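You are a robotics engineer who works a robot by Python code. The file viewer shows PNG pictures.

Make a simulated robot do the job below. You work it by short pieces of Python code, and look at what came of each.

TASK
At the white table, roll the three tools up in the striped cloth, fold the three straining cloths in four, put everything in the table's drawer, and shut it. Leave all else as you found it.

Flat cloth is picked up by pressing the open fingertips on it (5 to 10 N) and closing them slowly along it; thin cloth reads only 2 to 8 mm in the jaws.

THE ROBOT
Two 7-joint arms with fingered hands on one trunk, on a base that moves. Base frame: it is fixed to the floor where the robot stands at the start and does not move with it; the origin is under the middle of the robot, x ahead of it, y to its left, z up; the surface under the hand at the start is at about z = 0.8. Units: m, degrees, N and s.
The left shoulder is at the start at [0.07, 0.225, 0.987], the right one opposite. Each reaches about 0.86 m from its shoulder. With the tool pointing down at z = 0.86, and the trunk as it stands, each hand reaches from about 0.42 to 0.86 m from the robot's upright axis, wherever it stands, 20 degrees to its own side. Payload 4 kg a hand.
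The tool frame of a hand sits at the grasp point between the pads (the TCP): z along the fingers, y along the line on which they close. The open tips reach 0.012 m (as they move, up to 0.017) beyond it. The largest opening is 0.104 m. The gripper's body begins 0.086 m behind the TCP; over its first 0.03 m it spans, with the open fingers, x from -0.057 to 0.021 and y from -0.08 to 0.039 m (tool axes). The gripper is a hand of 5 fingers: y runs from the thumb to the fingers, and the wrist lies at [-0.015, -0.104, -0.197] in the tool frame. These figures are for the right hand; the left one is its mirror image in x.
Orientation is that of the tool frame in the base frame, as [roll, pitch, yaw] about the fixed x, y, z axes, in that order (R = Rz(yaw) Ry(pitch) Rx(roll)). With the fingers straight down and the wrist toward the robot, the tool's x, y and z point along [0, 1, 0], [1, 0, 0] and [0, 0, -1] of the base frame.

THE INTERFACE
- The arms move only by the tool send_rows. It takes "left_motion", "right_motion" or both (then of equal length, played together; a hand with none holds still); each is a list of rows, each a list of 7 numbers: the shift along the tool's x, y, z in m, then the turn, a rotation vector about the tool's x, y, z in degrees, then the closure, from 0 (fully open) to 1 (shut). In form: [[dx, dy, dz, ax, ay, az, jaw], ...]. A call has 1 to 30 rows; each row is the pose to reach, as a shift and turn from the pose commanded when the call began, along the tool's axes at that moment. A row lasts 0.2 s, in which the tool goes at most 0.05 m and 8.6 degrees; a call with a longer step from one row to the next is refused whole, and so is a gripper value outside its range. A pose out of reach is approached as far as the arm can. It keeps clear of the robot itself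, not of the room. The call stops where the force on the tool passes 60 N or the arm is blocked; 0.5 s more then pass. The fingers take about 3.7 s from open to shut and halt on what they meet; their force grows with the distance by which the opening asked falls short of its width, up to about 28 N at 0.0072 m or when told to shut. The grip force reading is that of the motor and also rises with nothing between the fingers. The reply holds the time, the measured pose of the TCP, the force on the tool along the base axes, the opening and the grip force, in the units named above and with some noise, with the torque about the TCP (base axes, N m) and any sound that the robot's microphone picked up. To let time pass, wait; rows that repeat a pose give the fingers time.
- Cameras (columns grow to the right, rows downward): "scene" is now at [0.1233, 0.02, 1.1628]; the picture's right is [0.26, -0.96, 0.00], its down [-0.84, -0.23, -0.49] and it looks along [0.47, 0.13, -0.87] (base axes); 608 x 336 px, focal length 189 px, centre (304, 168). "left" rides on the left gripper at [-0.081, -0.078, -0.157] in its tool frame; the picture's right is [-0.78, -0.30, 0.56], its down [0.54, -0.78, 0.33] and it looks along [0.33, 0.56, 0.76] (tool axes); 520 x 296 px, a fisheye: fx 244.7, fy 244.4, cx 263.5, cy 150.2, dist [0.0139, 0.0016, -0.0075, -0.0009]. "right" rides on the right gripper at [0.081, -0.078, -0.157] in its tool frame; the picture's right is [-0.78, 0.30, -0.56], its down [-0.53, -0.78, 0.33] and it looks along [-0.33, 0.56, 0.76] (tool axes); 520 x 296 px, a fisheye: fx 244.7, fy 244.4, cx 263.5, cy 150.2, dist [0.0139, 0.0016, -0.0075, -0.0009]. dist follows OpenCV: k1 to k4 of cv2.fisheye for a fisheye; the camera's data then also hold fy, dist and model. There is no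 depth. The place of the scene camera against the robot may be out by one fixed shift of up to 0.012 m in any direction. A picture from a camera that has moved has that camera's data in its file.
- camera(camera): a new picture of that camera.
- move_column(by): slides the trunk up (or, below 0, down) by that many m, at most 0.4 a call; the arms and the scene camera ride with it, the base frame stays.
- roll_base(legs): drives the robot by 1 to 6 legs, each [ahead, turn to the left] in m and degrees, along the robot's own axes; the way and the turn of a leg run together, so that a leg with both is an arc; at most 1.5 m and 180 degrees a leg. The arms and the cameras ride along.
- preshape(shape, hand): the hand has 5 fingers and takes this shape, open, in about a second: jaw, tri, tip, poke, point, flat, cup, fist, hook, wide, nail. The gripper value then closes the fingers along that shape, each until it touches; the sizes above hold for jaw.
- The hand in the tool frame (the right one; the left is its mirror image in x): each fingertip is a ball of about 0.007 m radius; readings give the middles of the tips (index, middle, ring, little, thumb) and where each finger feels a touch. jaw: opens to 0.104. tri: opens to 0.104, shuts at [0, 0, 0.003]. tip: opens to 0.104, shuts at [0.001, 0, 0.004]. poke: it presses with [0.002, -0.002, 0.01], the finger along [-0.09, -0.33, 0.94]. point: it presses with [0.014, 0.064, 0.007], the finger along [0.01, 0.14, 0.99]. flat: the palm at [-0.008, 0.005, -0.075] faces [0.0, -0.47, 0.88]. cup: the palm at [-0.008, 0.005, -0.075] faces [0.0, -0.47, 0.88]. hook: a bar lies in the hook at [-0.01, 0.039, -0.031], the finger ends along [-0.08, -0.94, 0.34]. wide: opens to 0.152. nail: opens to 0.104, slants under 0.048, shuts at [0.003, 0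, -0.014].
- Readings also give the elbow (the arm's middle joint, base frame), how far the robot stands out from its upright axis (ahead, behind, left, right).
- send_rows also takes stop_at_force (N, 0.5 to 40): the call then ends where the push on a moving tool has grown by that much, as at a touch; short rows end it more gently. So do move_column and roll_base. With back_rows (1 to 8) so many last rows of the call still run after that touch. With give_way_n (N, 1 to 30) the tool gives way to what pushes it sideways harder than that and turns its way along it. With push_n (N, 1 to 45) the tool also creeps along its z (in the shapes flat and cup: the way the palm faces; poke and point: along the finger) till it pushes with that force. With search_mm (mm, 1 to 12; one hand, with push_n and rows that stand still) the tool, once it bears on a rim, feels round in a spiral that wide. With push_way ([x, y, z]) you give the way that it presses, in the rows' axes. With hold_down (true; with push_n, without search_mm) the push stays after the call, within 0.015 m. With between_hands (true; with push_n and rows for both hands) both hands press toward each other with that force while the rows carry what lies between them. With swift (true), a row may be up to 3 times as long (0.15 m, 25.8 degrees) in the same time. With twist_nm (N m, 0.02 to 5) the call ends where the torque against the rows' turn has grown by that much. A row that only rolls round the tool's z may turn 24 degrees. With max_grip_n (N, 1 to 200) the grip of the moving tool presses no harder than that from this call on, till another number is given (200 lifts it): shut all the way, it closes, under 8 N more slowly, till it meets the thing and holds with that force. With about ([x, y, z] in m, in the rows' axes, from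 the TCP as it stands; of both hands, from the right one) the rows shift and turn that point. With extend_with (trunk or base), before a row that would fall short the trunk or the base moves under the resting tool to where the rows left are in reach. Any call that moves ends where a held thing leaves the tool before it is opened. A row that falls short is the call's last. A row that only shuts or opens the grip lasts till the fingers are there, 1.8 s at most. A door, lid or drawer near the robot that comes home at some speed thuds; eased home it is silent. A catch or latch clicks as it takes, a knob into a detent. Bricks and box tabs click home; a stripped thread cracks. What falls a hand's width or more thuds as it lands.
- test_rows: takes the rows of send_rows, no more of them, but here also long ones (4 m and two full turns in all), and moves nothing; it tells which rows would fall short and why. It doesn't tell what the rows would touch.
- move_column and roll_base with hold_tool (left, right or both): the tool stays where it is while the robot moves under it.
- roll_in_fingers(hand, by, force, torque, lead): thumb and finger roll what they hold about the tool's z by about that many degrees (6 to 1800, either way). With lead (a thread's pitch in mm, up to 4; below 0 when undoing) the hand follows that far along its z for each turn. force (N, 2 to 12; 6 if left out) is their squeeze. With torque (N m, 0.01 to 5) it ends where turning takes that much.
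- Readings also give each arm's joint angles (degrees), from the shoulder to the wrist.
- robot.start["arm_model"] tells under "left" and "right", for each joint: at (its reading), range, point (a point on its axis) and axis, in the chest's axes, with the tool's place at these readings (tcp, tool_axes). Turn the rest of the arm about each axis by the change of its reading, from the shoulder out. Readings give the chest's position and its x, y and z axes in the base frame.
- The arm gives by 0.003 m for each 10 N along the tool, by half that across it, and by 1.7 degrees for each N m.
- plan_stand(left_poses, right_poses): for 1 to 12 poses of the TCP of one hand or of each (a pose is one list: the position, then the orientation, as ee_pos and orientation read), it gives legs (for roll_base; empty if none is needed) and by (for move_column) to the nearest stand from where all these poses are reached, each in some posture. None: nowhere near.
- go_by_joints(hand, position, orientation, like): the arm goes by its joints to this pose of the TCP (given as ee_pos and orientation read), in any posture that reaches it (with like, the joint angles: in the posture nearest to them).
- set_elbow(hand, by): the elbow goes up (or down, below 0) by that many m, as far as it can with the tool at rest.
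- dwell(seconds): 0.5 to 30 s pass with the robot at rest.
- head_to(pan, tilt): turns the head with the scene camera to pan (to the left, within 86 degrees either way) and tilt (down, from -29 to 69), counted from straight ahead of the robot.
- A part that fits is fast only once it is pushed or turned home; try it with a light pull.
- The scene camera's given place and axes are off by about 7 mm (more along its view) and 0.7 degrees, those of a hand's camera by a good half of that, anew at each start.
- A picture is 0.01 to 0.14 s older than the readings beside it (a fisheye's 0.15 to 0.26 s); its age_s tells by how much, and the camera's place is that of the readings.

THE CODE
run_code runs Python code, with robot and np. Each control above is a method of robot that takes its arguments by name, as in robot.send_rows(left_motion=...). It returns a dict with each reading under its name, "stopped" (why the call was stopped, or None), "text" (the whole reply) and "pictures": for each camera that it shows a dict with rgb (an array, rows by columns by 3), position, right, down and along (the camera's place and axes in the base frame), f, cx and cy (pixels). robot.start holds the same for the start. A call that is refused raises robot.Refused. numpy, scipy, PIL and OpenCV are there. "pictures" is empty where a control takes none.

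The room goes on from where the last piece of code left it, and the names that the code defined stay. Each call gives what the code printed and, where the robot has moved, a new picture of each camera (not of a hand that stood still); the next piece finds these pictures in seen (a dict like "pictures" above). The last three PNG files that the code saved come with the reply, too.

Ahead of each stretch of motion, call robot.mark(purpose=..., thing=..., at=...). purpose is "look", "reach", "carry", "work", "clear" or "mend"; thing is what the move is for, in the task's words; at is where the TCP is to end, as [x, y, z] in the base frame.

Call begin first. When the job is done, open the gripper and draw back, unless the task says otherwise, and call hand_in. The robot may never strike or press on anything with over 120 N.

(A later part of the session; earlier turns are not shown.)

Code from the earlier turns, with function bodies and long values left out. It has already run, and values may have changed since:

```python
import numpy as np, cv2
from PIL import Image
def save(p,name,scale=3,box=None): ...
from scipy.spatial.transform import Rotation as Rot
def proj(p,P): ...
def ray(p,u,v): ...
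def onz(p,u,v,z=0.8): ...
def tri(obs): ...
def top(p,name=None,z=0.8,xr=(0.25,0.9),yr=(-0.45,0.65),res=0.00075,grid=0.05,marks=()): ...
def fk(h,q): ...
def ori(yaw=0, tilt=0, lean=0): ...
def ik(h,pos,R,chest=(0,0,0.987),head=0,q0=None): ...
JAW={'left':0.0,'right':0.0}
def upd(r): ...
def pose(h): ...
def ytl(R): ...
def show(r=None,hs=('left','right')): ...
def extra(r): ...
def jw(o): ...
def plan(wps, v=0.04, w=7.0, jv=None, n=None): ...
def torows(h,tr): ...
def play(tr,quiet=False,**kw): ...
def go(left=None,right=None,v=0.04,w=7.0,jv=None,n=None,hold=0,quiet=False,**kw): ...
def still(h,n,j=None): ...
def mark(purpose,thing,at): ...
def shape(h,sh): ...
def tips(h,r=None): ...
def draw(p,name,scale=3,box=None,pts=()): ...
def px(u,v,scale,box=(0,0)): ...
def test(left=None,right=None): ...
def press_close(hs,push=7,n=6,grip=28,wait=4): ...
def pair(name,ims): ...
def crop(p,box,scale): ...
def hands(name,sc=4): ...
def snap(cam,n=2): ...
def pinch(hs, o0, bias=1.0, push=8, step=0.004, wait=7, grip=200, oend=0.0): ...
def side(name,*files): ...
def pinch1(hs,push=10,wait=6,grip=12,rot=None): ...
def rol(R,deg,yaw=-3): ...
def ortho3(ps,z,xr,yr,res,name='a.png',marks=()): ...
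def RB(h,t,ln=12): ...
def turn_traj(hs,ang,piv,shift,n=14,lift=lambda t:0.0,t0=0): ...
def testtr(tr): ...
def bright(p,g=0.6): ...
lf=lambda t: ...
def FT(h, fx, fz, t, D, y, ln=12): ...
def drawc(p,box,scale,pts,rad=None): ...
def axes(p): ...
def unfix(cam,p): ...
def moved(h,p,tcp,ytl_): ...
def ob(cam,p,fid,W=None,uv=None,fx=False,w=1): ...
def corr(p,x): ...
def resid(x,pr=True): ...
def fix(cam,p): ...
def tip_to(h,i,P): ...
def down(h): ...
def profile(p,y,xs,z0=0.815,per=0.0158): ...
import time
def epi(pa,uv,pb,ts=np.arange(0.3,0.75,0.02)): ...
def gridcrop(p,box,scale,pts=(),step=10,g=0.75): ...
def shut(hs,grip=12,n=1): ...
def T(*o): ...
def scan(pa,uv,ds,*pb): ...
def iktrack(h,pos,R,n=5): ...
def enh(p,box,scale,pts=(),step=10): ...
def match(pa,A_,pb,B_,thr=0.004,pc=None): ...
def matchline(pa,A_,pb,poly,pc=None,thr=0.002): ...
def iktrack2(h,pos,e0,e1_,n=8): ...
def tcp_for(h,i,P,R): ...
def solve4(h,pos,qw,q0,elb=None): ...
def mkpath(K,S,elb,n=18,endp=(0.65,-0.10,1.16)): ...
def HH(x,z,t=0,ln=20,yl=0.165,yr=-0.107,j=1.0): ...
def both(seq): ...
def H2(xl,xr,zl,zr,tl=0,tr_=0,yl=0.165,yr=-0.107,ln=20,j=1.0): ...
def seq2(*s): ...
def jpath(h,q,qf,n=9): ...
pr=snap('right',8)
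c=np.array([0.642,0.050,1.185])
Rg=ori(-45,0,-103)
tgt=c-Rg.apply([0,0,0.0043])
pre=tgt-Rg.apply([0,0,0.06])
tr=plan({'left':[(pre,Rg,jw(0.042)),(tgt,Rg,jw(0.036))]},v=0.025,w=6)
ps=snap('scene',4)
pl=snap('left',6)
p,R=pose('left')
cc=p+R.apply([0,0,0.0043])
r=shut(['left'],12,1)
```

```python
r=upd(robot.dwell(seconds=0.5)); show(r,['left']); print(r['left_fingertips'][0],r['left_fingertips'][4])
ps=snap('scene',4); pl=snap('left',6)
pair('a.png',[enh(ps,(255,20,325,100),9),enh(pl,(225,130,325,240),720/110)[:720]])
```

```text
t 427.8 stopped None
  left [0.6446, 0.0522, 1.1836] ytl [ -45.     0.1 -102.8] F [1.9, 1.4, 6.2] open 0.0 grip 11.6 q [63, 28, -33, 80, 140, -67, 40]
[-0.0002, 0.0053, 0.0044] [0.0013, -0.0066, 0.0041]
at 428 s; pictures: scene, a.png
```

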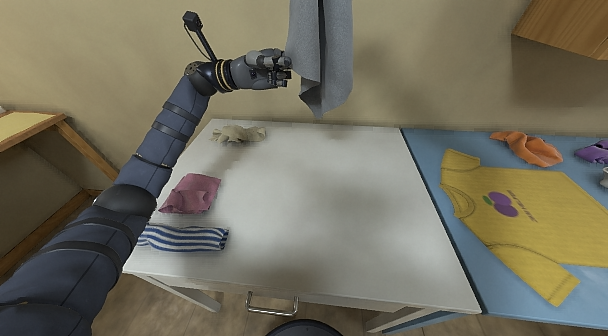

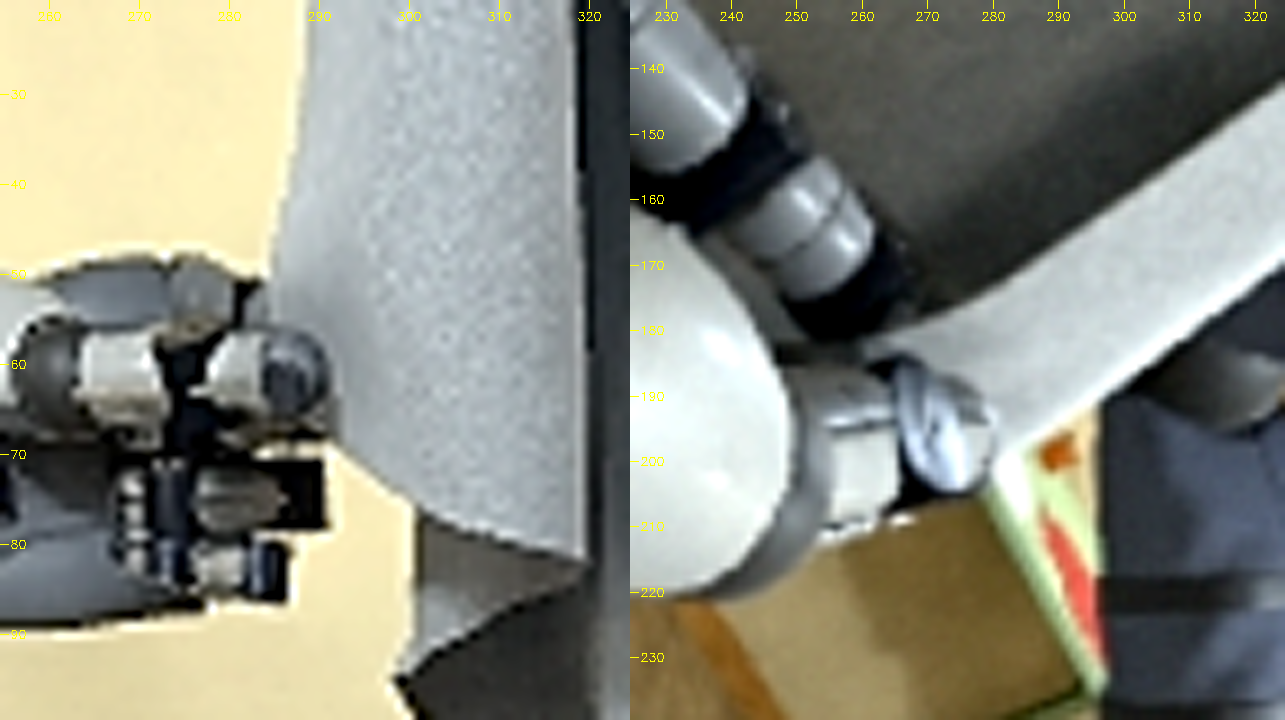

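```python
mark('work','grey straining cloth',(0.66,0.04,1.255))
tr=plan({'left':[((0.66,0.04,1.25),ori(-72,0,-45),1.0)],'right':[((0.675,-0.135,1.25),ori(15,-25,38),1.0)]},v=0.03,w=7)
print([round(float(np.linalg.norm(a[0]-b[0])),3) for a,b in zip(tr['left'],tr['right'])]); testtr(tr)
r=play(tr)
assert not r['stopped'] and r['left_grasp_force']>9
save(bright(snap('scene',3),0.8),'s.png',4,(220,0,420,170))
r=upd(robot.send_rows(right_motion=still('right',1,jw(0.04))))
mark('reach','grey straining cloth',(0.68,0.0,0.98))
tr=plan({'left':[((0.66,0.04,1.26),ori(-95,0,35),1.0)],'right':[((0.70,-0.16,1.03),ori(25,0,62),jw(0.05))]},v=0.03,w=7); testtr(tr)
r=play(tr)
time.sleep(3)
ps=snap('scene',6); pl=snap('left',6); pr=snap('right',6)
Image.fromarray(gridcrop(ps,(240,0,370,200),5)).save('b.png'); save(bright(pr,0.75),'r.png',2.5)
```

```text
[0.197, 0.187, 0.175, 0.165, 0.158, 0.155, 0.155, 0.159, 0.166, 0.173, 0.176]
  left hand would fall short: row 10, 11 (row 10: joint 6 at its end (1 is at the shoulder); short by 0.005 m and 5.0 degrees; the last pose is in reach with the trunk moved by 0.05 m; with extend_with the robot looks for a place from which the rows are in reach)
t 430.9 stopped None
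  left [0.6586, 0.0412, 1.2432] ytl [-69.1  -1.4 -50.7] F [0.0, 2.4, 1.4] open 0.0 grip 12.4 q [113, 3, -72, 12, 144, -115, -10]
  right [0.6749, -0.1322, 1.2539] ytl [ 15.2 -25.7  36.9] F [0.1, 0.6, -0.6] open 0.0089 grip 11.9 q [95, 49, -47, 97, 92, -64, 42]
   > left hand out of reach, approached as far as the arm can: row 10 (row 10: joint 6 at its end (1 is at the shoulder); short by 0.005 m and 5.0 degrees)
   > left joints allow a turn about the tool's z of: [0.0, -50.0]
   > right joints allow a turn about the tool's z of: [140.0, -110.0]
  every row is in reach
t 436.5 stopped None
  left [0.6601, 0.0403, 1.26] ytl [-95.5   0.1  35.1] F [3.0, -1.3, 1.8] open 0.0 grip 12.0 q [120, 29, -71, 80, 111, -77, -45]
  right [0.6995, -0.1594, 1.0296] ytl [24.9 -0.  61.9] F [-0.2, 0.0, 2.0] open 0.0475 grip 0.1 q [64, 48, -44, 82, 120, -67, 20]
   > left joints allow a turn about the tool's z of: [80.0, -230.0]
   > right joints allow a turn about the tool's z of: [110.0, -80.0]
at 443 s; pictures: scene, right, left, s.png, b.png, r.png
```

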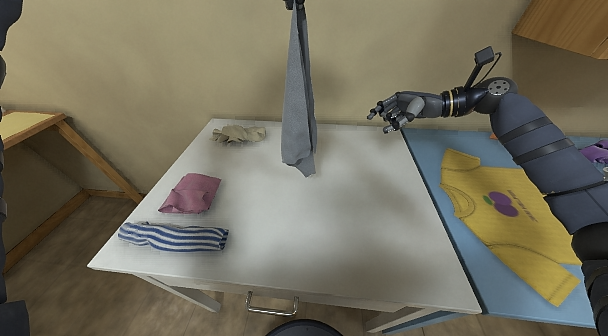

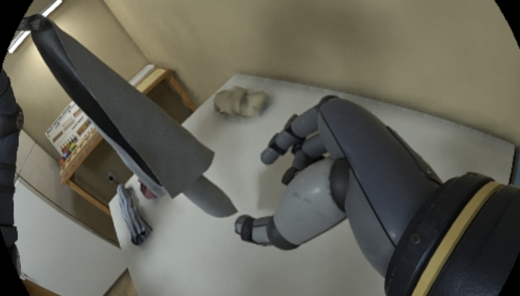

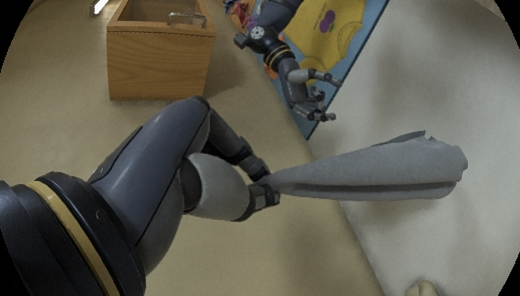

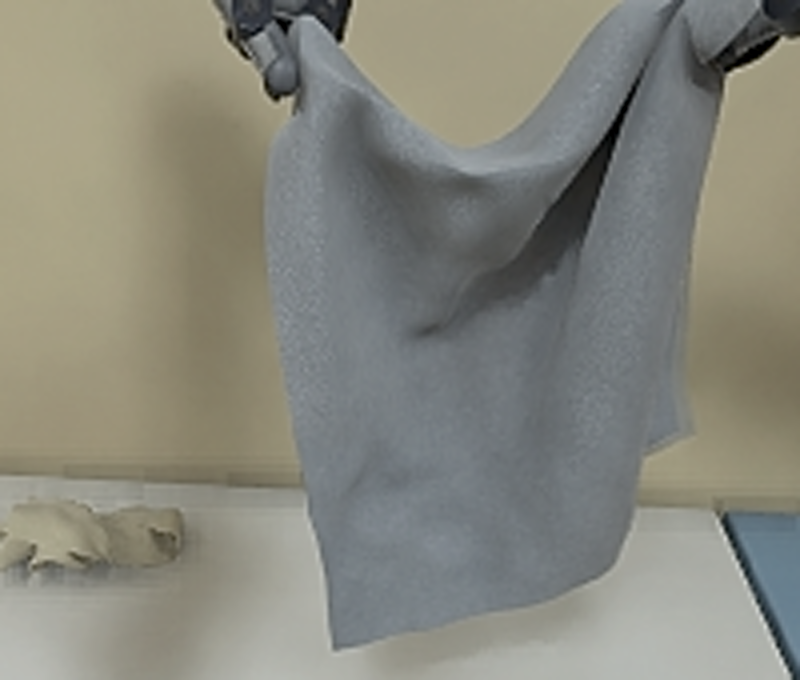

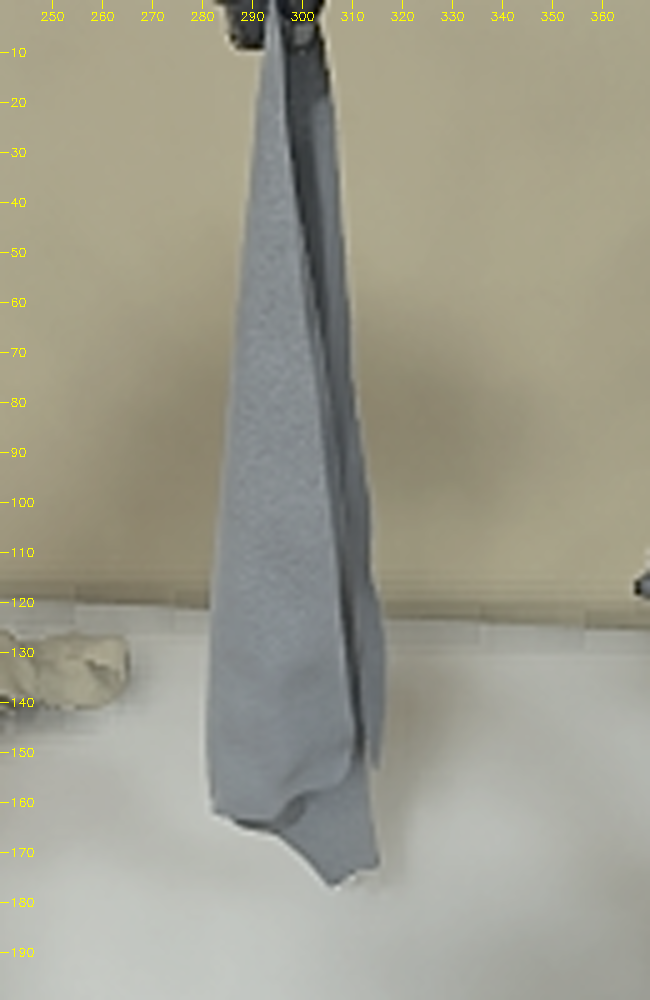

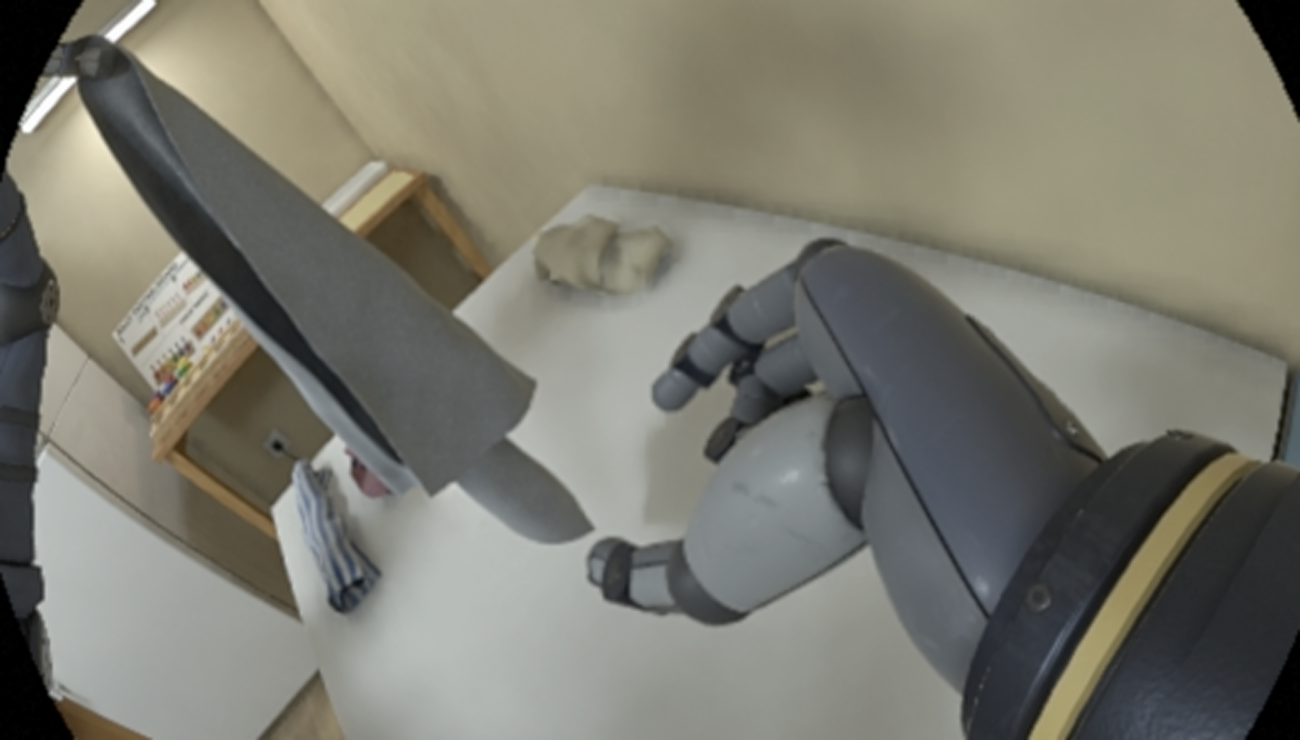

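```python
ps=snap('scene',10); pl=snap('left',10); pr=snap('right',10)
pair('a.png',[enh(ps,(272,105,332,185),10),enh(pr,(110,120,245,230),800/110)[:800]])
Image.fromarray(enh(pl,(270,110,490,220),7)).save('b.png')
```

```text
at 452 s; pictures: a.png, b.png
```

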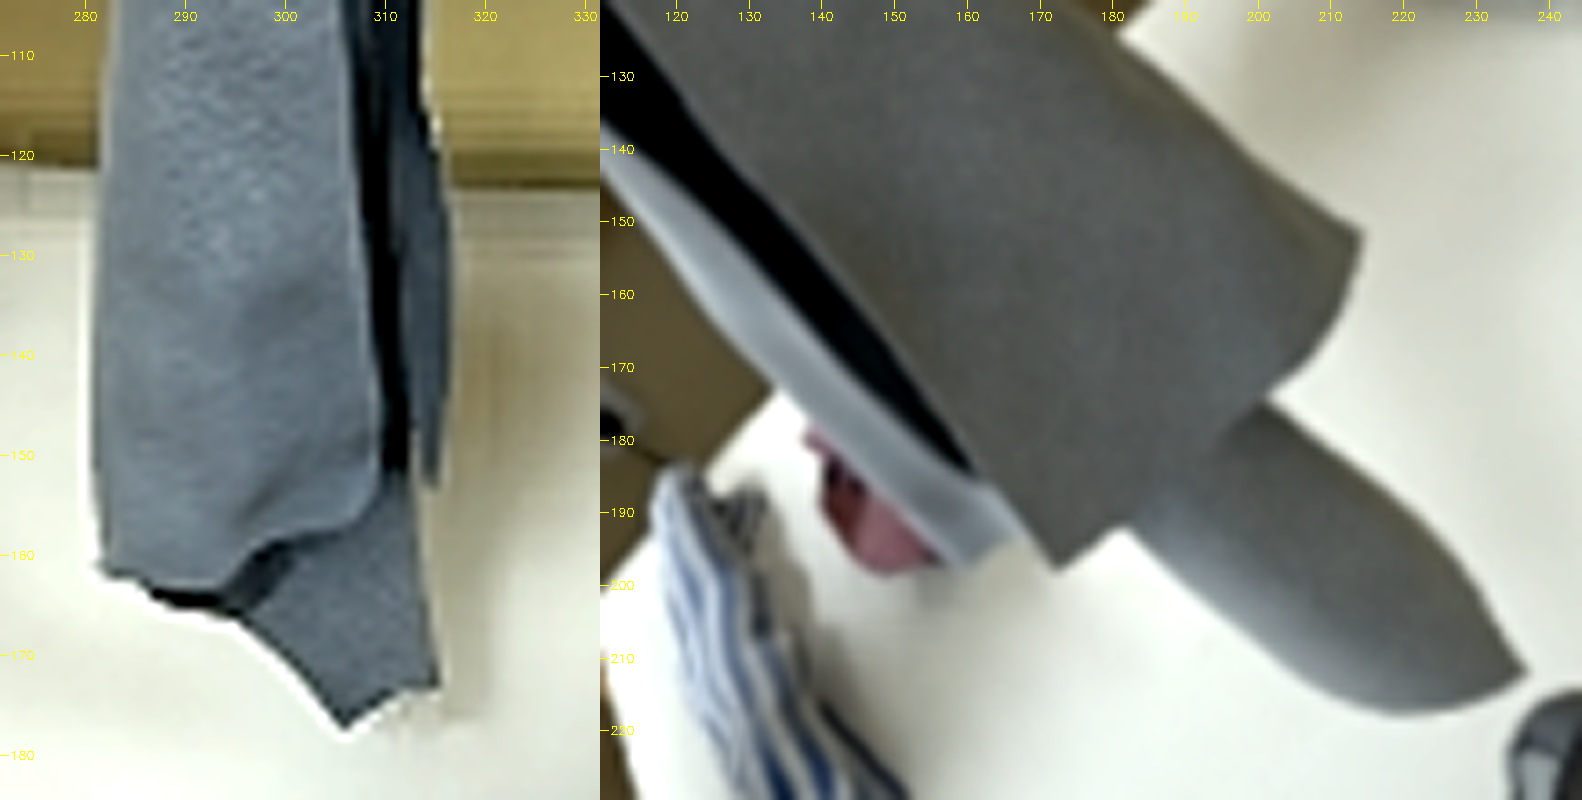

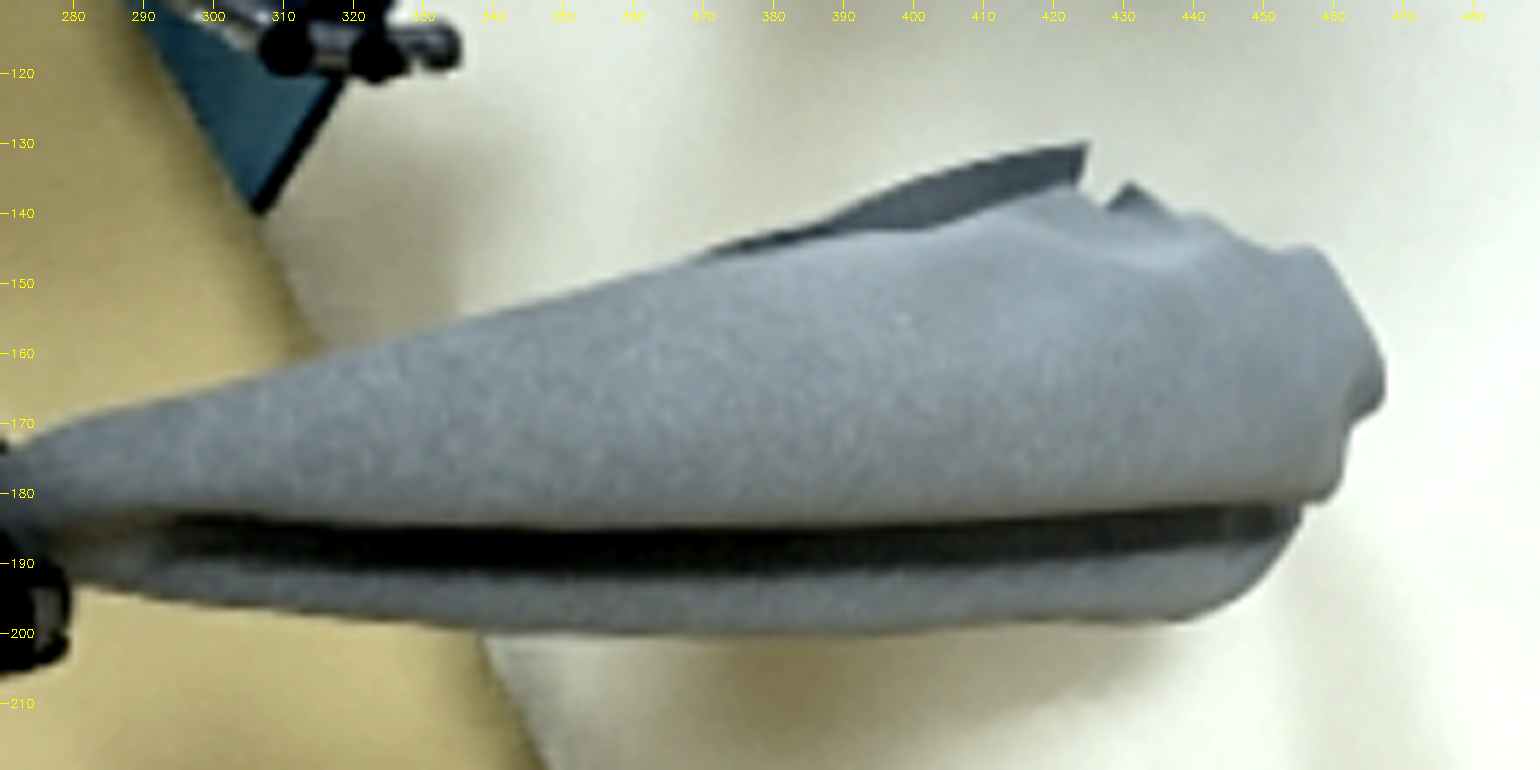

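```python
G=pose('left')[0]+pose('left')[1].apply([0,0,0.0043]); print('grip',G)
F=T((ps,314.7,153.5),(pr,172.5,198),(pl,425,130))
matchline(pr,[(160,181),(145,162),(130,145),(110,119),(95,95)],pl,[(425,130),(410,132.5),(398,136),(385,141.5),(370,146),(330,157)],ps)
for uv in [(182,192),(201,174),(209,165),(214,152)]: scan(pr,uv,np.arange(0.30,0.39,0.015),ps,pl)
match(pr,[(158.5,197.5),(166,193),(163,186),(236.5,212),(220,217.5)],ps,[(308,155.5),(309.5,150),(298,158.5),(293,163),(315.5,173),(306,177)],thr=0.003,pc=pl)
```

```text
grip [0.663 0.04  1.256]
[ 0.631 -0.002  0.977] [0.001 0.    0.001] dist 0.285
(160, 181)
     [410.8 132.4] [0.639, -0.004, 1.011] 0.0 d 0.251 [316.0, 141.0]
(145, 162)
     [398. 136.] [0.644, -0.001, 1.044] 0.0001 d 0.217 [315.0, 128.0]
     [398. 136.] [0.644, -0.001, 1.044] 0.0001 d 0.217 [315.0, 128.0]
(130, 145)
     [388.4 140.1] [0.647, 0.004, 1.072] 0.0001 d 0.189 [313.0, 117.0]
(110, 119)
     [370. 146.] [0.652, 0.009, 1.111] 0.0002 d 0.149 [312.0, 98.0]
     [370. 146.] [0.652, 0.009, 1.111] 0.0002 d 0.149 [312.0, 98.0]
(95, 95)
     [348.9 151.8] [0.658, 0.01, 1.144] 0.0001 d 0.116 [312.0, 81.0]
(182, 192)
    [ 0.649 -0.044  1.001] [[331.4, 142.0], [394.6, 120.2]] 0.269
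    [ 0.649 -0.031  0.992] [[326.3, 144.8], [402.3, 125.1]] 0.274
    [ 0.648 -0.019  0.983] [[321.2, 147.6], [409.8, 130.0]] 0.28
    [ 0.647 -0.007  0.975] [[316.3, 150.3], [417.2, 134.9]] 0.286
    [0.646 0.005 0.966] [[311.5, 152.9], [424.5, 139.9]] 0.293
    [0.645 0.017 0.957] [[306.8, 155.5], [431.6, 144.8]] 0.3
    [0.644 0.03  0.949] [[302.2, 158.0], [438.5, 149.7]] 0.308
(201, 174)
    [ 0.681 -0.045  0.999] [[331.3, 135.4], [384.5, 134.0]] 0.272
    [ 0.682 -0.033  0.99 ] [[326.4, 137.8], [391.3, 139.3]] 0.277
    [ 0.683 -0.021  0.981] [[321.6, 140.2], [398.0, 144.7]] 0.283
    [ 0.683 -0.009  0.972] [[316.9, 142.5], [404.6, 150.0]] 0.289
    [0.684 0.004 0.963] [[312.4, 144.8], [411.0, 155.2]] 0.296
    [0.685 0.016 0.955] [[308.0, 147.0], [417.3, 160.5]] 0.304
    [0.685 0.028 0.946] [[303.7, 149.1], [423.4, 165.7]] 0.312
(209, 165)
    [ 0.696 -0.046  0.999] [[331.3, 132.0], [379.3, 139.9]] 0.273
    [ 0.697 -0.034  0.99 ] [[326.5, 134.3], [385.8, 145.4]] 0.278
    [ 0.699 -0.022  0.982] [[321.8, 136.5], [392.1, 150.9]] 0.284
    [ 0.7   -0.009  0.973] [[317.3, 138.7], [398.3, 156.4]] 0.29
    [0.702 0.003 0.964] [[312.9, 140.7], [404.4, 161.8]] 0.297
    [0.703 0.015 0.955] [[308.6, 142.8], [410.3, 167.2]] 0.305
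    [0.704 0.027 0.947] [[304.5, 144.8], [416.1, 172.5]] 0.313
(214, 152)
    [ 0.712 -0.044  1.005] [[330.5, 126.8], [372.9, 147.3]] 0.269
    [ 0.714 -0.031  0.997] [[325.8, 128.8], [379.0, 153.1]] 0.274
    [ 0.716 -0.019  0.988] [[321.1, 130.9], [385.0, 158.9]] 0.28
    [ 0.718 -0.007  0.98 ] [[316.6, 132.8], [390.9, 164.7]] 0.286
    [0.72  0.005 0.972] [[312.3, 134.7], [396.6, 170.4]] 0.293
    [0.723 0.017 0.963] [[308.0, 136.6], [402.2, 176.0]] 0.3
    [0.725 0.029 0.955] [[303.9, 138.3], [407.7, 181.6]] 0.308
(158.5, 197.5)
     (308, 155.5) [0.616, 0.014, 0.983] 0.0009 d 0.278 [435.0, 130.0]
     (298, 158.5) [0.614, 0.037, 0.971] 0.0017 d 0.289 [448.0, 140.0]
     (293, 163) [0.611, 0.051, 0.961] 0.0002 d 0.3 [457.0, 145.0]
(166, 193)
     (308, 155.5) [0.627, 0.015, 0.976] 0.0028 d 0.283 [433.0, 136.0]
     (309.5, 150) [0.631, 0.009, 0.985] 0.0024 d 0.275 [426.0, 135.0]
     (298, 158.5) [0.626, 0.039, 0.963] 0.0002 d 0.296 [446.0, 146.0]
     (293, 163) [0.623, 0.054, 0.952] 0.0023 d 0.307 [455.0, 151.0]
(163, 186)
     (309.5, 150) [0.633, 0.012, 0.99] 0.0029 d 0.27 [426.0, 137.0]
(236.5, 212)
     (315.5, 173) [0.676, -0.008, 0.861] 0.0025 d 0.398 [434.0, 146.0]
     (306, 177) [0.679, 0.02, 0.834] 0.0006 d 0.423 [446.0, 156.0]
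(220, 217.5)
     (315.5, 173) [0.652, -0.008, 0.885] 0.0011 d 0.375 [436.0, 137.0]
     (306, 177) [0.653, 0.018, 0.862] 0.002 d 0.396 [449.0, 147.0]
at 452 s; pictures: none, as the robot has not moved
```

```python
c=np.array([0.6465,0.0,0.987])
for yaw,ln in [(-60,85),(-50,85),(-60,70),(-45,75),(-70,70)]:
    Rg=ori(yaw,0,ln); tgt=c-Rg.apply([0,0,0.0043]); pre=tgt-Rg.apply([0,0,0.06])
    print(yaw,ln,pre.round(3),iktrack('right',pre,Rg),end=''); test(right=[((0.60,-0.12,1.02),ori(-20,0,70)),(pre,Rg),(tgt,Rg)])
```

```text
-60 85 [ 0.591 -0.032  0.993] (array([  8.,  -0., -49., 137., -56., -77., 121.]), np.float64(0.0), np.float64(0.0), array([ 0.25, -0.21,  0.76]))  right hand would fall short: row 2, 3 (row 2: joint 4 at its end (1 is at the shoulder); short by 0.083 m and 38.0 degrees; another posture of the arm reaches the last pose; with extend_with the robot looks for a place from which the rows are in reach)
-50 85 [ 0.597 -0.041  0.993] (array([  7.,   5., -40., 141., -38., -69., 116.]), np.float64(0.0), np.float64(0.0), array([ 0.24, -0.24,  0.76]))  right hand would fall short: row 2, 3 (row 2: joint 4 at its end (1 is at the shoulder); short by 0.071 m and 29.0 degrees; another posture of the arm reaches the last pose; with extend_with the robot looks for a place from which the rows are in reach)
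-60 70 [ 0.594 -0.03   1.009] (array([  36.,    5.,  -56.,  138.,  -36., -114.,  118.]), np.float64(0.0), np.float64(0.0), array([ 0.4 , -0.24,  0.83]))  right hand would fall short: row 2, 3 (row 2: joint 4 at its end (1 is at the shoulder); short by 0.082 m and 36.0 degrees; another posture of the arm reaches the last pose; with extend_with the robot looks for a place from which the rows are in reach)
-45 75 [ 0.603 -0.044  1.004] (array([ 30.,  20., -47., 143., -18., -91., 123.]), np.float64(4.0), np.float64(0.4), array([ 0.36, -0.32,  0.82]))  right hand would fall short: row 2, 3 (row 2: joint 4 at its end (1 is at the shoulder); short by 0.064 m and 21.0 degrees; another posture of the arm reaches the last pose; with extend_with the robot looks for a place from which the rows are in reach)
-70 70 [ 0.59  -0.021  1.009] (array([  30.,   -7.,  -57.,  131.,  -56., -114.,  112.]), np.float64(0.0), np.float64(0.0), array([ 0.36, -0.17,  0.81]))  right hand would fall short: row 2, 3 (row 2: joint 4 at its end (1 is at the shoulder); short by 0.092 m and 46.0 degrees; another posture of the arm reaches the last pose; with extend_with the robot looks for a place from which the rows are in reach)
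at 457 s; pictures: scene
```

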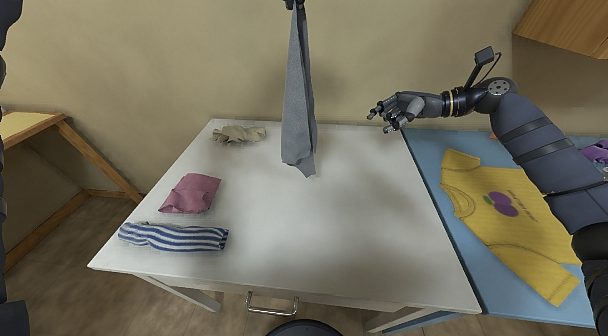

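```python
PL=np.array([0.70,0.035,1.275]); RL=ori(-42,0,35)
Rz=Rot.from_euler('z',53.5,degrees=True); G2=PL+RL.apply([0,0,0.0043])
Fp=Rz.apply(F-G)+G2; c2=Rz.apply(c-G)+G2; print(Fp,c2)
Rg=ori(-18,0,85); tgt=c2-Rg.apply([0,0,0.0043]); pre=tgt-Rg.apply([0,0,0.075])
tr=plan({'left':[(PL,RL,1.0)],'right':[(pre,Rg,jw(0.034))]},v=0.025,w=6); testtr({'left':tr['left']+tr['left'][-1:],'right':tr['right']+[(tgt,Rg,0)]})
print(iktrack('right',tgt,Rg))
mark('reach','grey straining cloth',tgt)
r=play(tr); print(r['right_elbow'] if 'right_elbow' in r else [k for k in r if 'elb' in k])
time.sleep(3)
ps=snap('scene',6); pl=snap('left',4); pr=snap('right',6)
pair('a.png',[enh(ps,(275,90,365,180),9,[Fp]),enh(pr,(150,100,300,250),5.4,[Fp])])
```

```text
[ 0.717 -0.014  0.992] [0.724 0.    1.002]
  every row is in reach
(array([ 33.,  21., -31., 113.,  25., -41., 100.]), np.float64(0.0), np.float64(0.0), array([ 0.37, -0.34,  0.83]))
t 462.9 stopped None
  left [0.7001, 0.0348, 1.2756] ytl [-41.5   0.2  35. ] F [0.5, 1.1, -2.5] open 0.0 grip 12.0 q [135, 12, -90, 70, 88, -85, 5]
  right [0.6992, -0.0757, 1.0095] ytl [-17.8   0.1  85.2] F [-0.8, -0.1, -0.2] open 0.035 grip 0.1 q [35, 43, -35, 120, 30, -32, 115]
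   > left joints allow a turn about the tool's z of: [50.0, -100.0]
   > right joints allow a turn about the tool's z of: [120.0, -360.0]
[0.345, -0.443, 0.892]
at 465 s; pictures: scene, right, left, a.png
```

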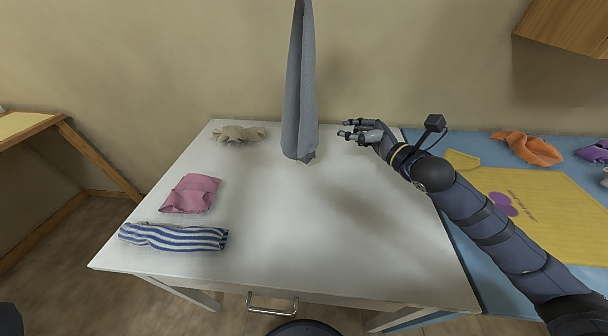

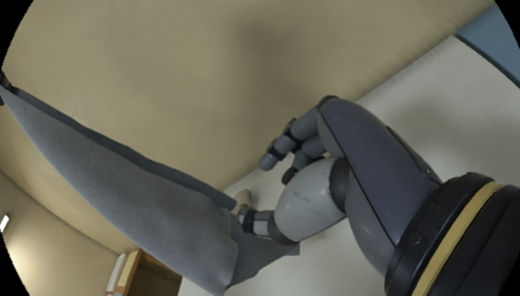

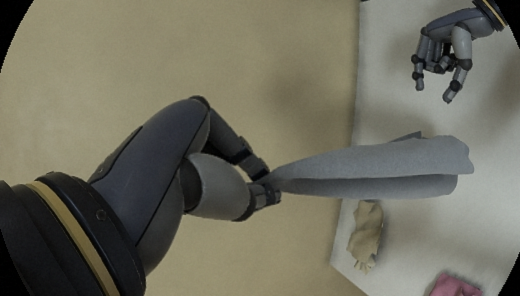

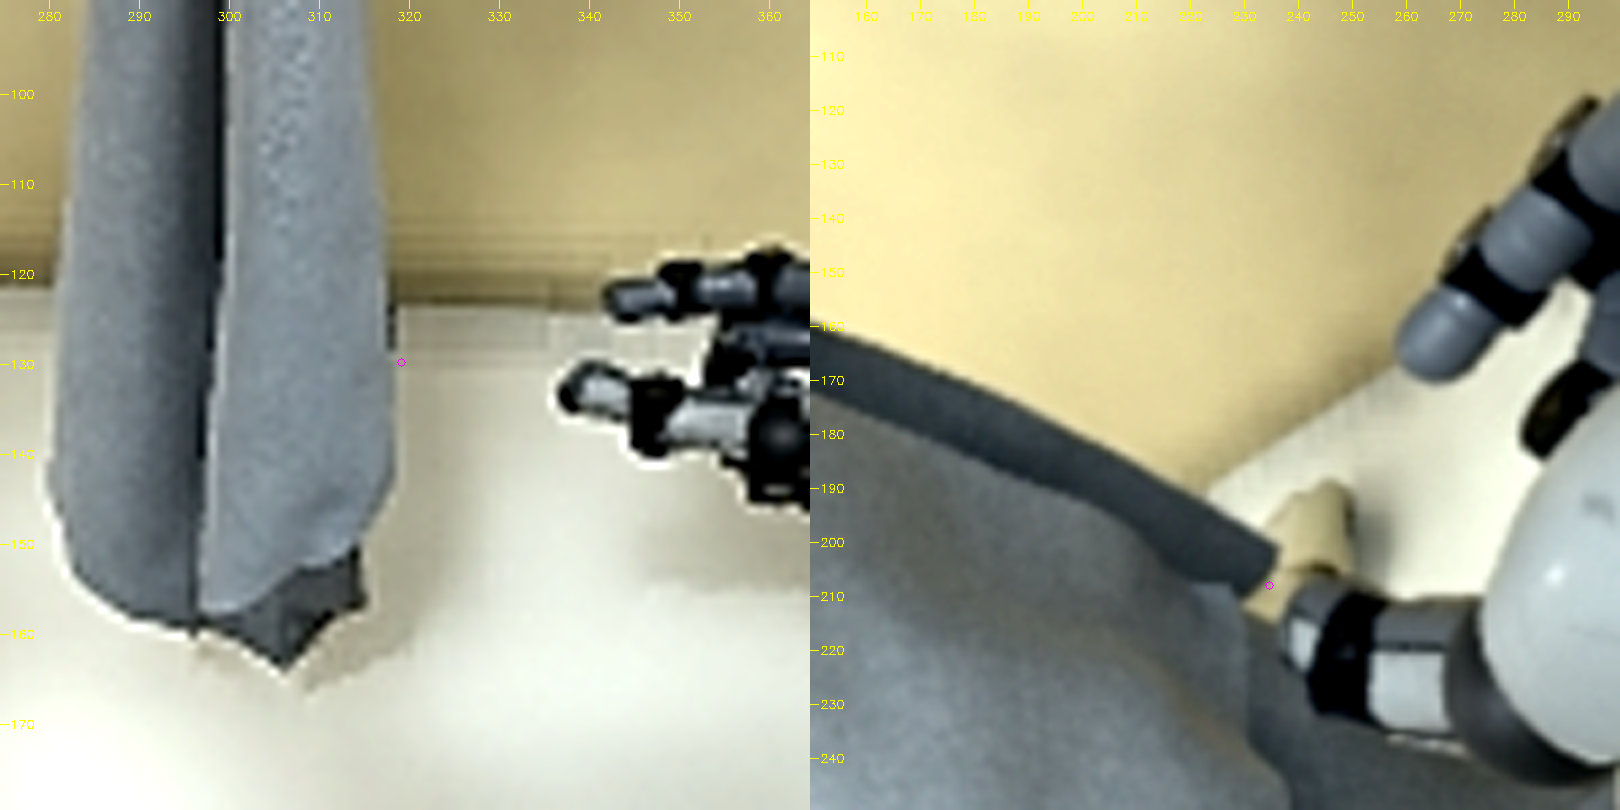

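```python
G=pose('left')[0]+pose('left')[1].apply([0,0,0.0043])
ps=snap('scene',6); pl=snap('left',6); pr=snap('right',6)
pair('a.png',[enh(pl,(370,115,450,165),10),enh(pr,(180,170,260,220),10)])
for yaw,ln in [(-18,85),(-10,80),(-10,72),(-18,72)]:
    print(yaw,ln,iktrack('right',(0.728,-0.003,1.005),ori(yaw,0,ln)))
```

```text
-18 85 (array([ 39.,  29., -40., 112.,  21., -38., 114.]), np.float64(0.0), np.float64(0.0), array([ 0.39, -0.37,  0.87]))
-10 80 (array([ 49.,  36., -48., 108.,  39., -33., 105.]), np.float64(0.0), np.float64(0.0), array([ 0.41, -0.4 ,  0.91]))
-10 72 (array([ 54.,  36., -49., 109.,  43., -41., 101.]), np.float64(0.0), np.float64(0.0), array([ 0.42, -0.41,  0.93]))
-18 72 (array([ 49.,  31., -45., 113.,  28., -51., 110.]), np.float64(0.0), np.float64(0.0), array([ 0.42, -0.39,  0.91]))
at 465 s; pictures: a.png
```

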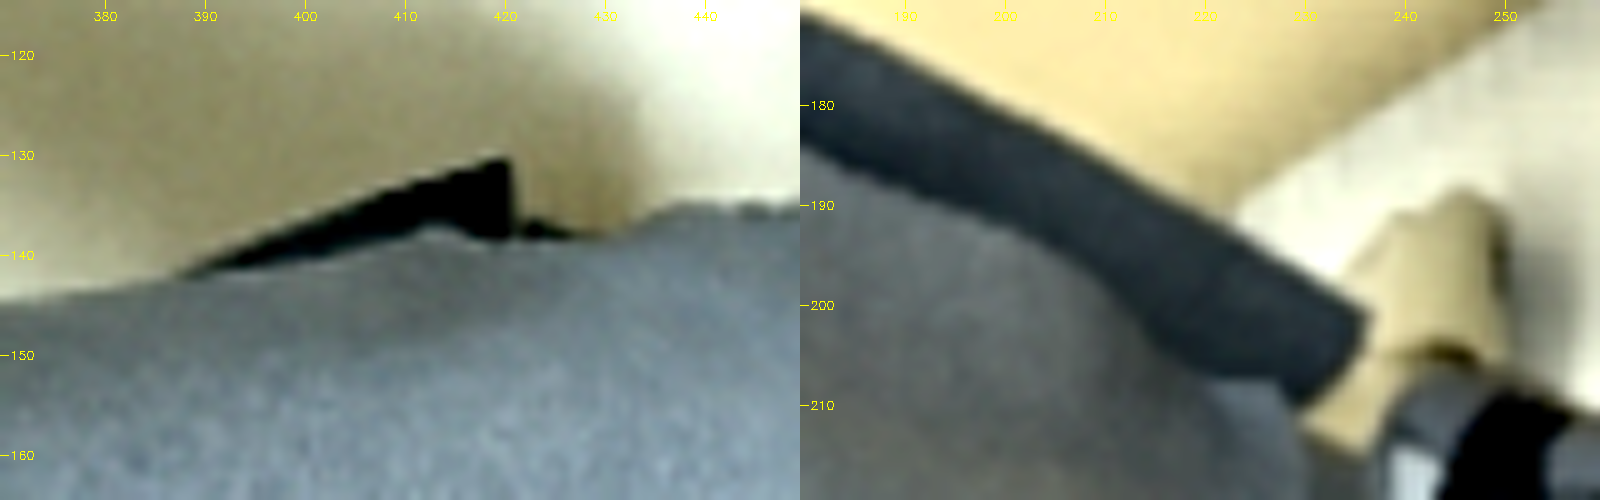

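```python
F2=T((pl,420.3,130),(pr,236.7,201)); print(proj(ps,F2))
matchline(pr,[(222,191),(205,181.5),(185,172.5)],pl,[(420.3,130),(407,133.7),(388,141.5),(370,146)],ps)
matchline(pl,[(421,134),(421,138)],pr,[(236.7,201),(235,205.5),(229.5,210.5)],ps,0.004)
matchline(pl,[(412,137),(400,140.5),(420,138.5)],pr,[(228,208),(220,207),(207,195),(180,184)],ps,0.004)
print(pr['position'],pl['position'])
```

```text
[ 0.729 -0.011  0.989] [0. 0.] dist 0.288
[318.064 128.198]
(222, 191)
     [412.6 132.1] [0.733, -0.007, 1.007] 0.0002 d 0.271 [317.0, 122.0]
(205, 181.5)
     [404.  134.9] [0.736, -0.001, 1.027] 0.0002 d 0.251 [315.0, 115.0]
(185, 172.5)
     [396.  138.2] [0.736, 0.003, 1.05] 0.0001 d 0.227 [314.0, 107.0]
(421, 134)
     [235.3 204.8] [0.728, -0.005, 0.986] 0.0 d 0.29 [316.0, 129.0]
(421, 138)
     [232.7 207.6] [0.728, 0.002, 0.985] 0.0 d 0.291 [314.0, 130.0]
(412, 137)
     [199.9 192.1] [0.721, -0.001, 1.028] 0.0001 d 0.248 [315.0, 117.0]
(400, 140.5)
     [180. 184.] [0.725, 0.007, 1.05] 0.003 d 0.225 [312.0, 109.0]
(420, 138.5)
     [217.9 205.1] [0.72, 0.002, 1.003] 0.0002 d 0.272 [314.0, 125.0]
[ 0.575 -0.195  1.102] [ 0.534 -0.026  1.361]
at 465 s; pictures: none, as the robot has not moved
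```

```python
Rg=ori(-8,0,78)
mark('reach','grey straining cloth',(0.731,0.002,1.002))
th=np.array([0.0003,-0.023,0.004])
r=go(right=[(np.array((0.718,-0.03,1.006))-Rg.apply(th),Rg,jw(0.03)),(np.array((0.7205,0.005,1.001))-Rg.apply(th),Rg,jw(0.03))],v=0.011,w=4)
print(tips('right')[[0,4]],r['right_elbow'])
time.sleep(1.5)
pl=snap('left',4); pr=snap('right',4)
pair('a.png',[enh(pl,(360,90,460,170),8,[tips('right')[4]]),enh(pr,(195,145,295,225),8,[tips('right')[4]])])
```

```text
t 467.7 stopped None
  right [0.7433, -0.0013, 1.002] ytl [-8.   0.2 77.9] F [-0.4, 0.8, 1.4] open 0.0287 grip 0.1 q [54, 36, -52, 104, 47, -31, 99]
   > right joints allow a turn about the tool's z of: [150.0, -360.0]
[[ 0.766 -0.001  1.002]
 [ 0.721  0.005  1.002]] [0.421, -0.406, 0.933]
at 468 s; pictures: scene, right, a.png
```

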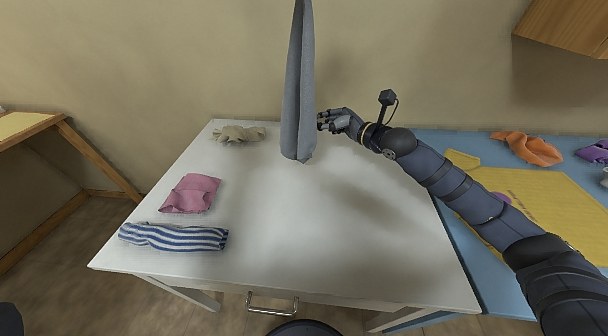

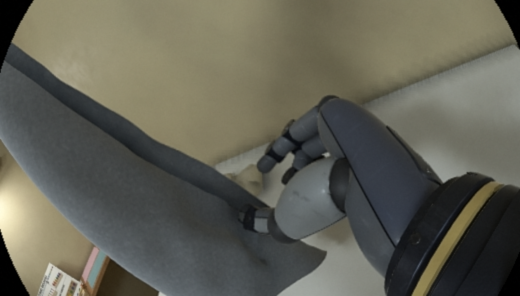

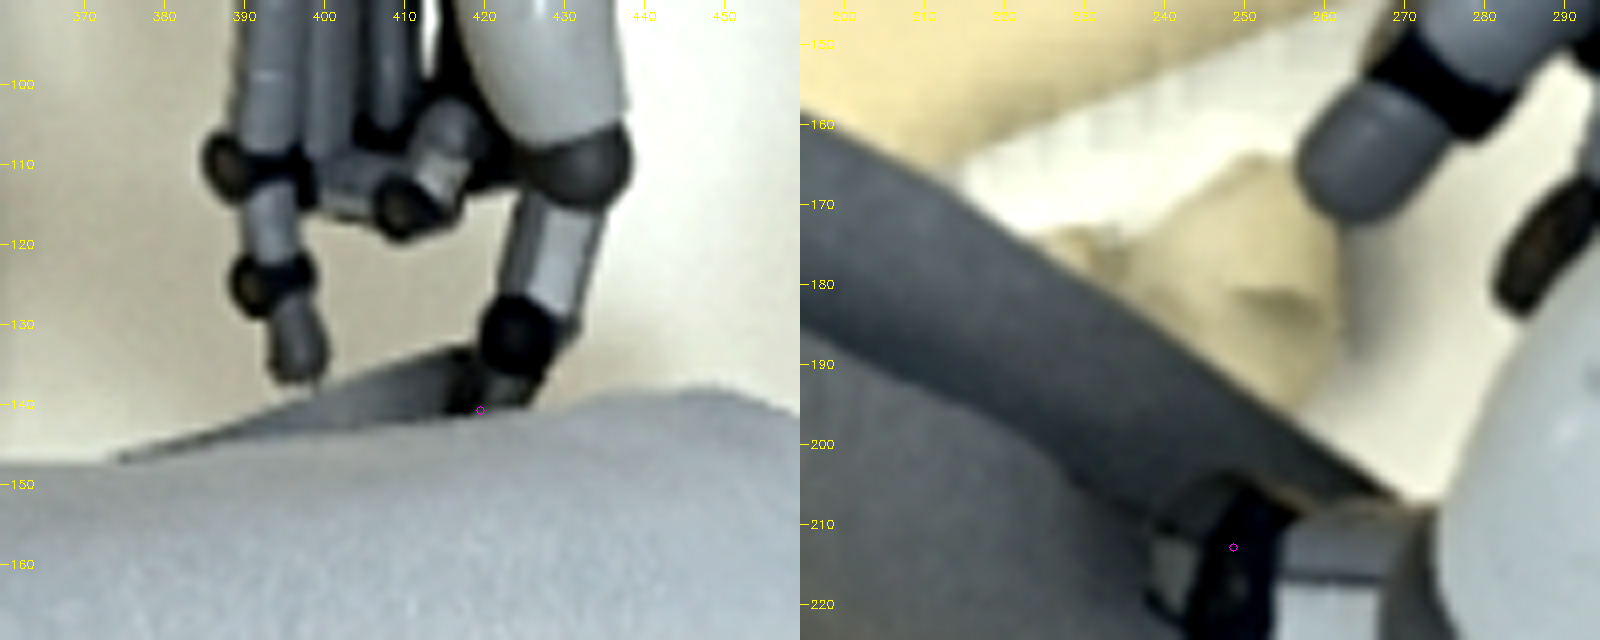

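```python
n=6
r=upd(robot.send_rows(right_motion=[[0,-0.010*(i+1)/n,0.003*min(1,(i+1)/2),0,0,0,1.0] for i in range(n)]+[[0,-0.010,0.003,0,0,0,1.0]]*5,max_grip_n=12)); JAW['right']=1.0
show(r); print(r['right_fingertips'][0],r['right_fingertips'][4])
pl=snap('left',4); pr=snap('right',4)
pair('a.png',[enh(pl,(360,90,460,170),8),enh(pr,(195,145,295,225),8)])
def grip_pt(h): p,R=pose(h); return p+R.apply([0,0,0.0043])
print(np.linalg.norm(grip_pt('left')-grip_pt('right')))
```

```text
t 471.0 stopped None
  left [0.7, 0.035, 1.2755] ytl [-41.6   0.2  35.1] F [0.7, 1.8, -2.1] open 0.0 grip 11.6 q [135, 12, -90, 70, 88, -85, 5]
  right [0.7334, 0.0029, 1.0012] ytl [-8.1  0.1 78. ] F [0.3, -0.5, 1.1] open 0.0 grip 12.0 q [53, 36, -52, 106, 44, -31, 102]
[0.0015, 0.0024, 0.0038] [-0.0011, -0.0071, 0.0058]
0.27521344459074054
at 471 s; pictures: scene, right, a.png
```

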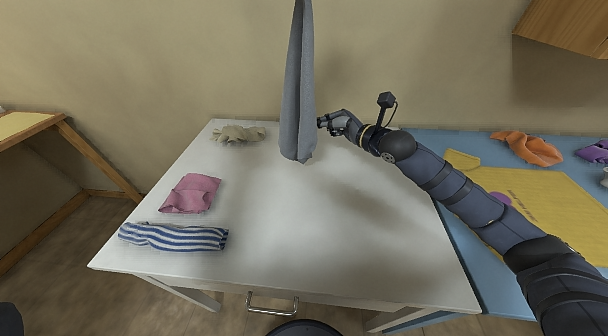

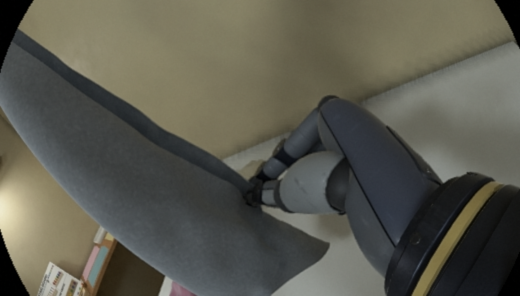

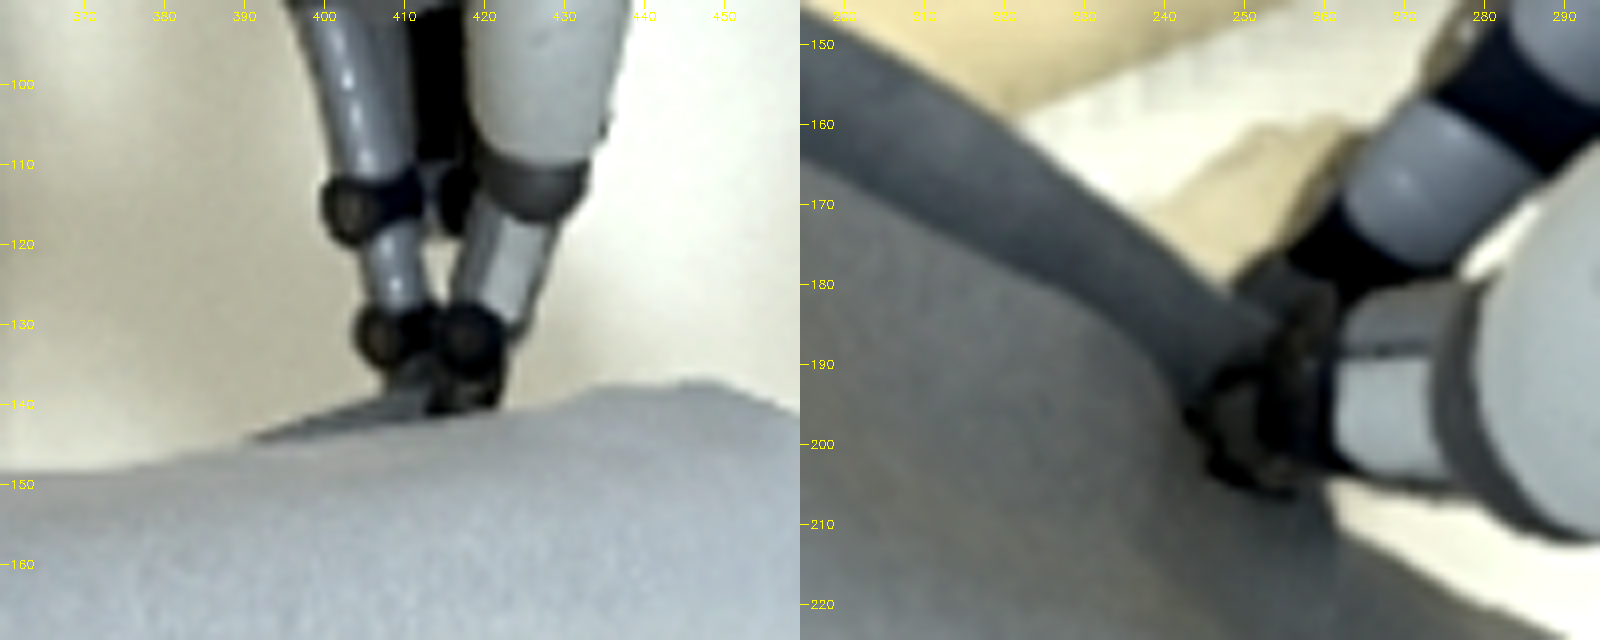

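```python
L=[((0.705,0.10,1.235),ori(-80,0,32),1.0),((0.72,0.16,1.16),ori(-115,0,28),1.0)]
Rr=[((0.73,-0.06,1.065),ori(-4,0,55),1.0),((0.72,-0.10,1.16),ori(0,0,25),1.0)]
tr=plan({'left':L,'right':Rr},v=0.022,w=6)
print(len(tr['left']),[round(float(np.linalg.norm(a[0]-b[0])),3) for a,b in zip(tr['left'],tr['right'])])
testtr(tr)
mark('work','grey straining cloth',(0.72,0.16,1.16))
r=play(tr)
time.sleep(2)
ps=snap('scene',4); pr=snap('right',4); pl=snap('left',4)
save(bright(ps,0.8),'s.png',4,(190,20,420,220))
```

```text
15 [0.277, 0.271, 0.264, 0.256, 0.249, 0.243, 0.238, 0.234, 0.232, 0.231, 0.233, 0.238, 0.247, 0.256, 0.26]
  every row is in reach
t 474.5 stopped None
  left [0.7195, 0.1601, 1.1597] ytl [-114.9   -0.3   27.8] F [2.0, 0.5, 2.7] open 0.0 grip 12.2 q [106, 35, -69, 63, 123, -92, -83]
  right [0.7205, -0.0996, 1.1599] ytl [-0.  -0.1 25. ] F [0.0, 0.9, -0.3] open 0.0 grip 12.4 q [102, 35, -62, 87, 80, -85, 61]
   > left joints allow a turn about the tool's z of: [80.0, -250.0]
   > right joints allow a turn about the tool's z of: [90.0, -120.0]
at 477 s; pictures: scene, right, left, s.png
```

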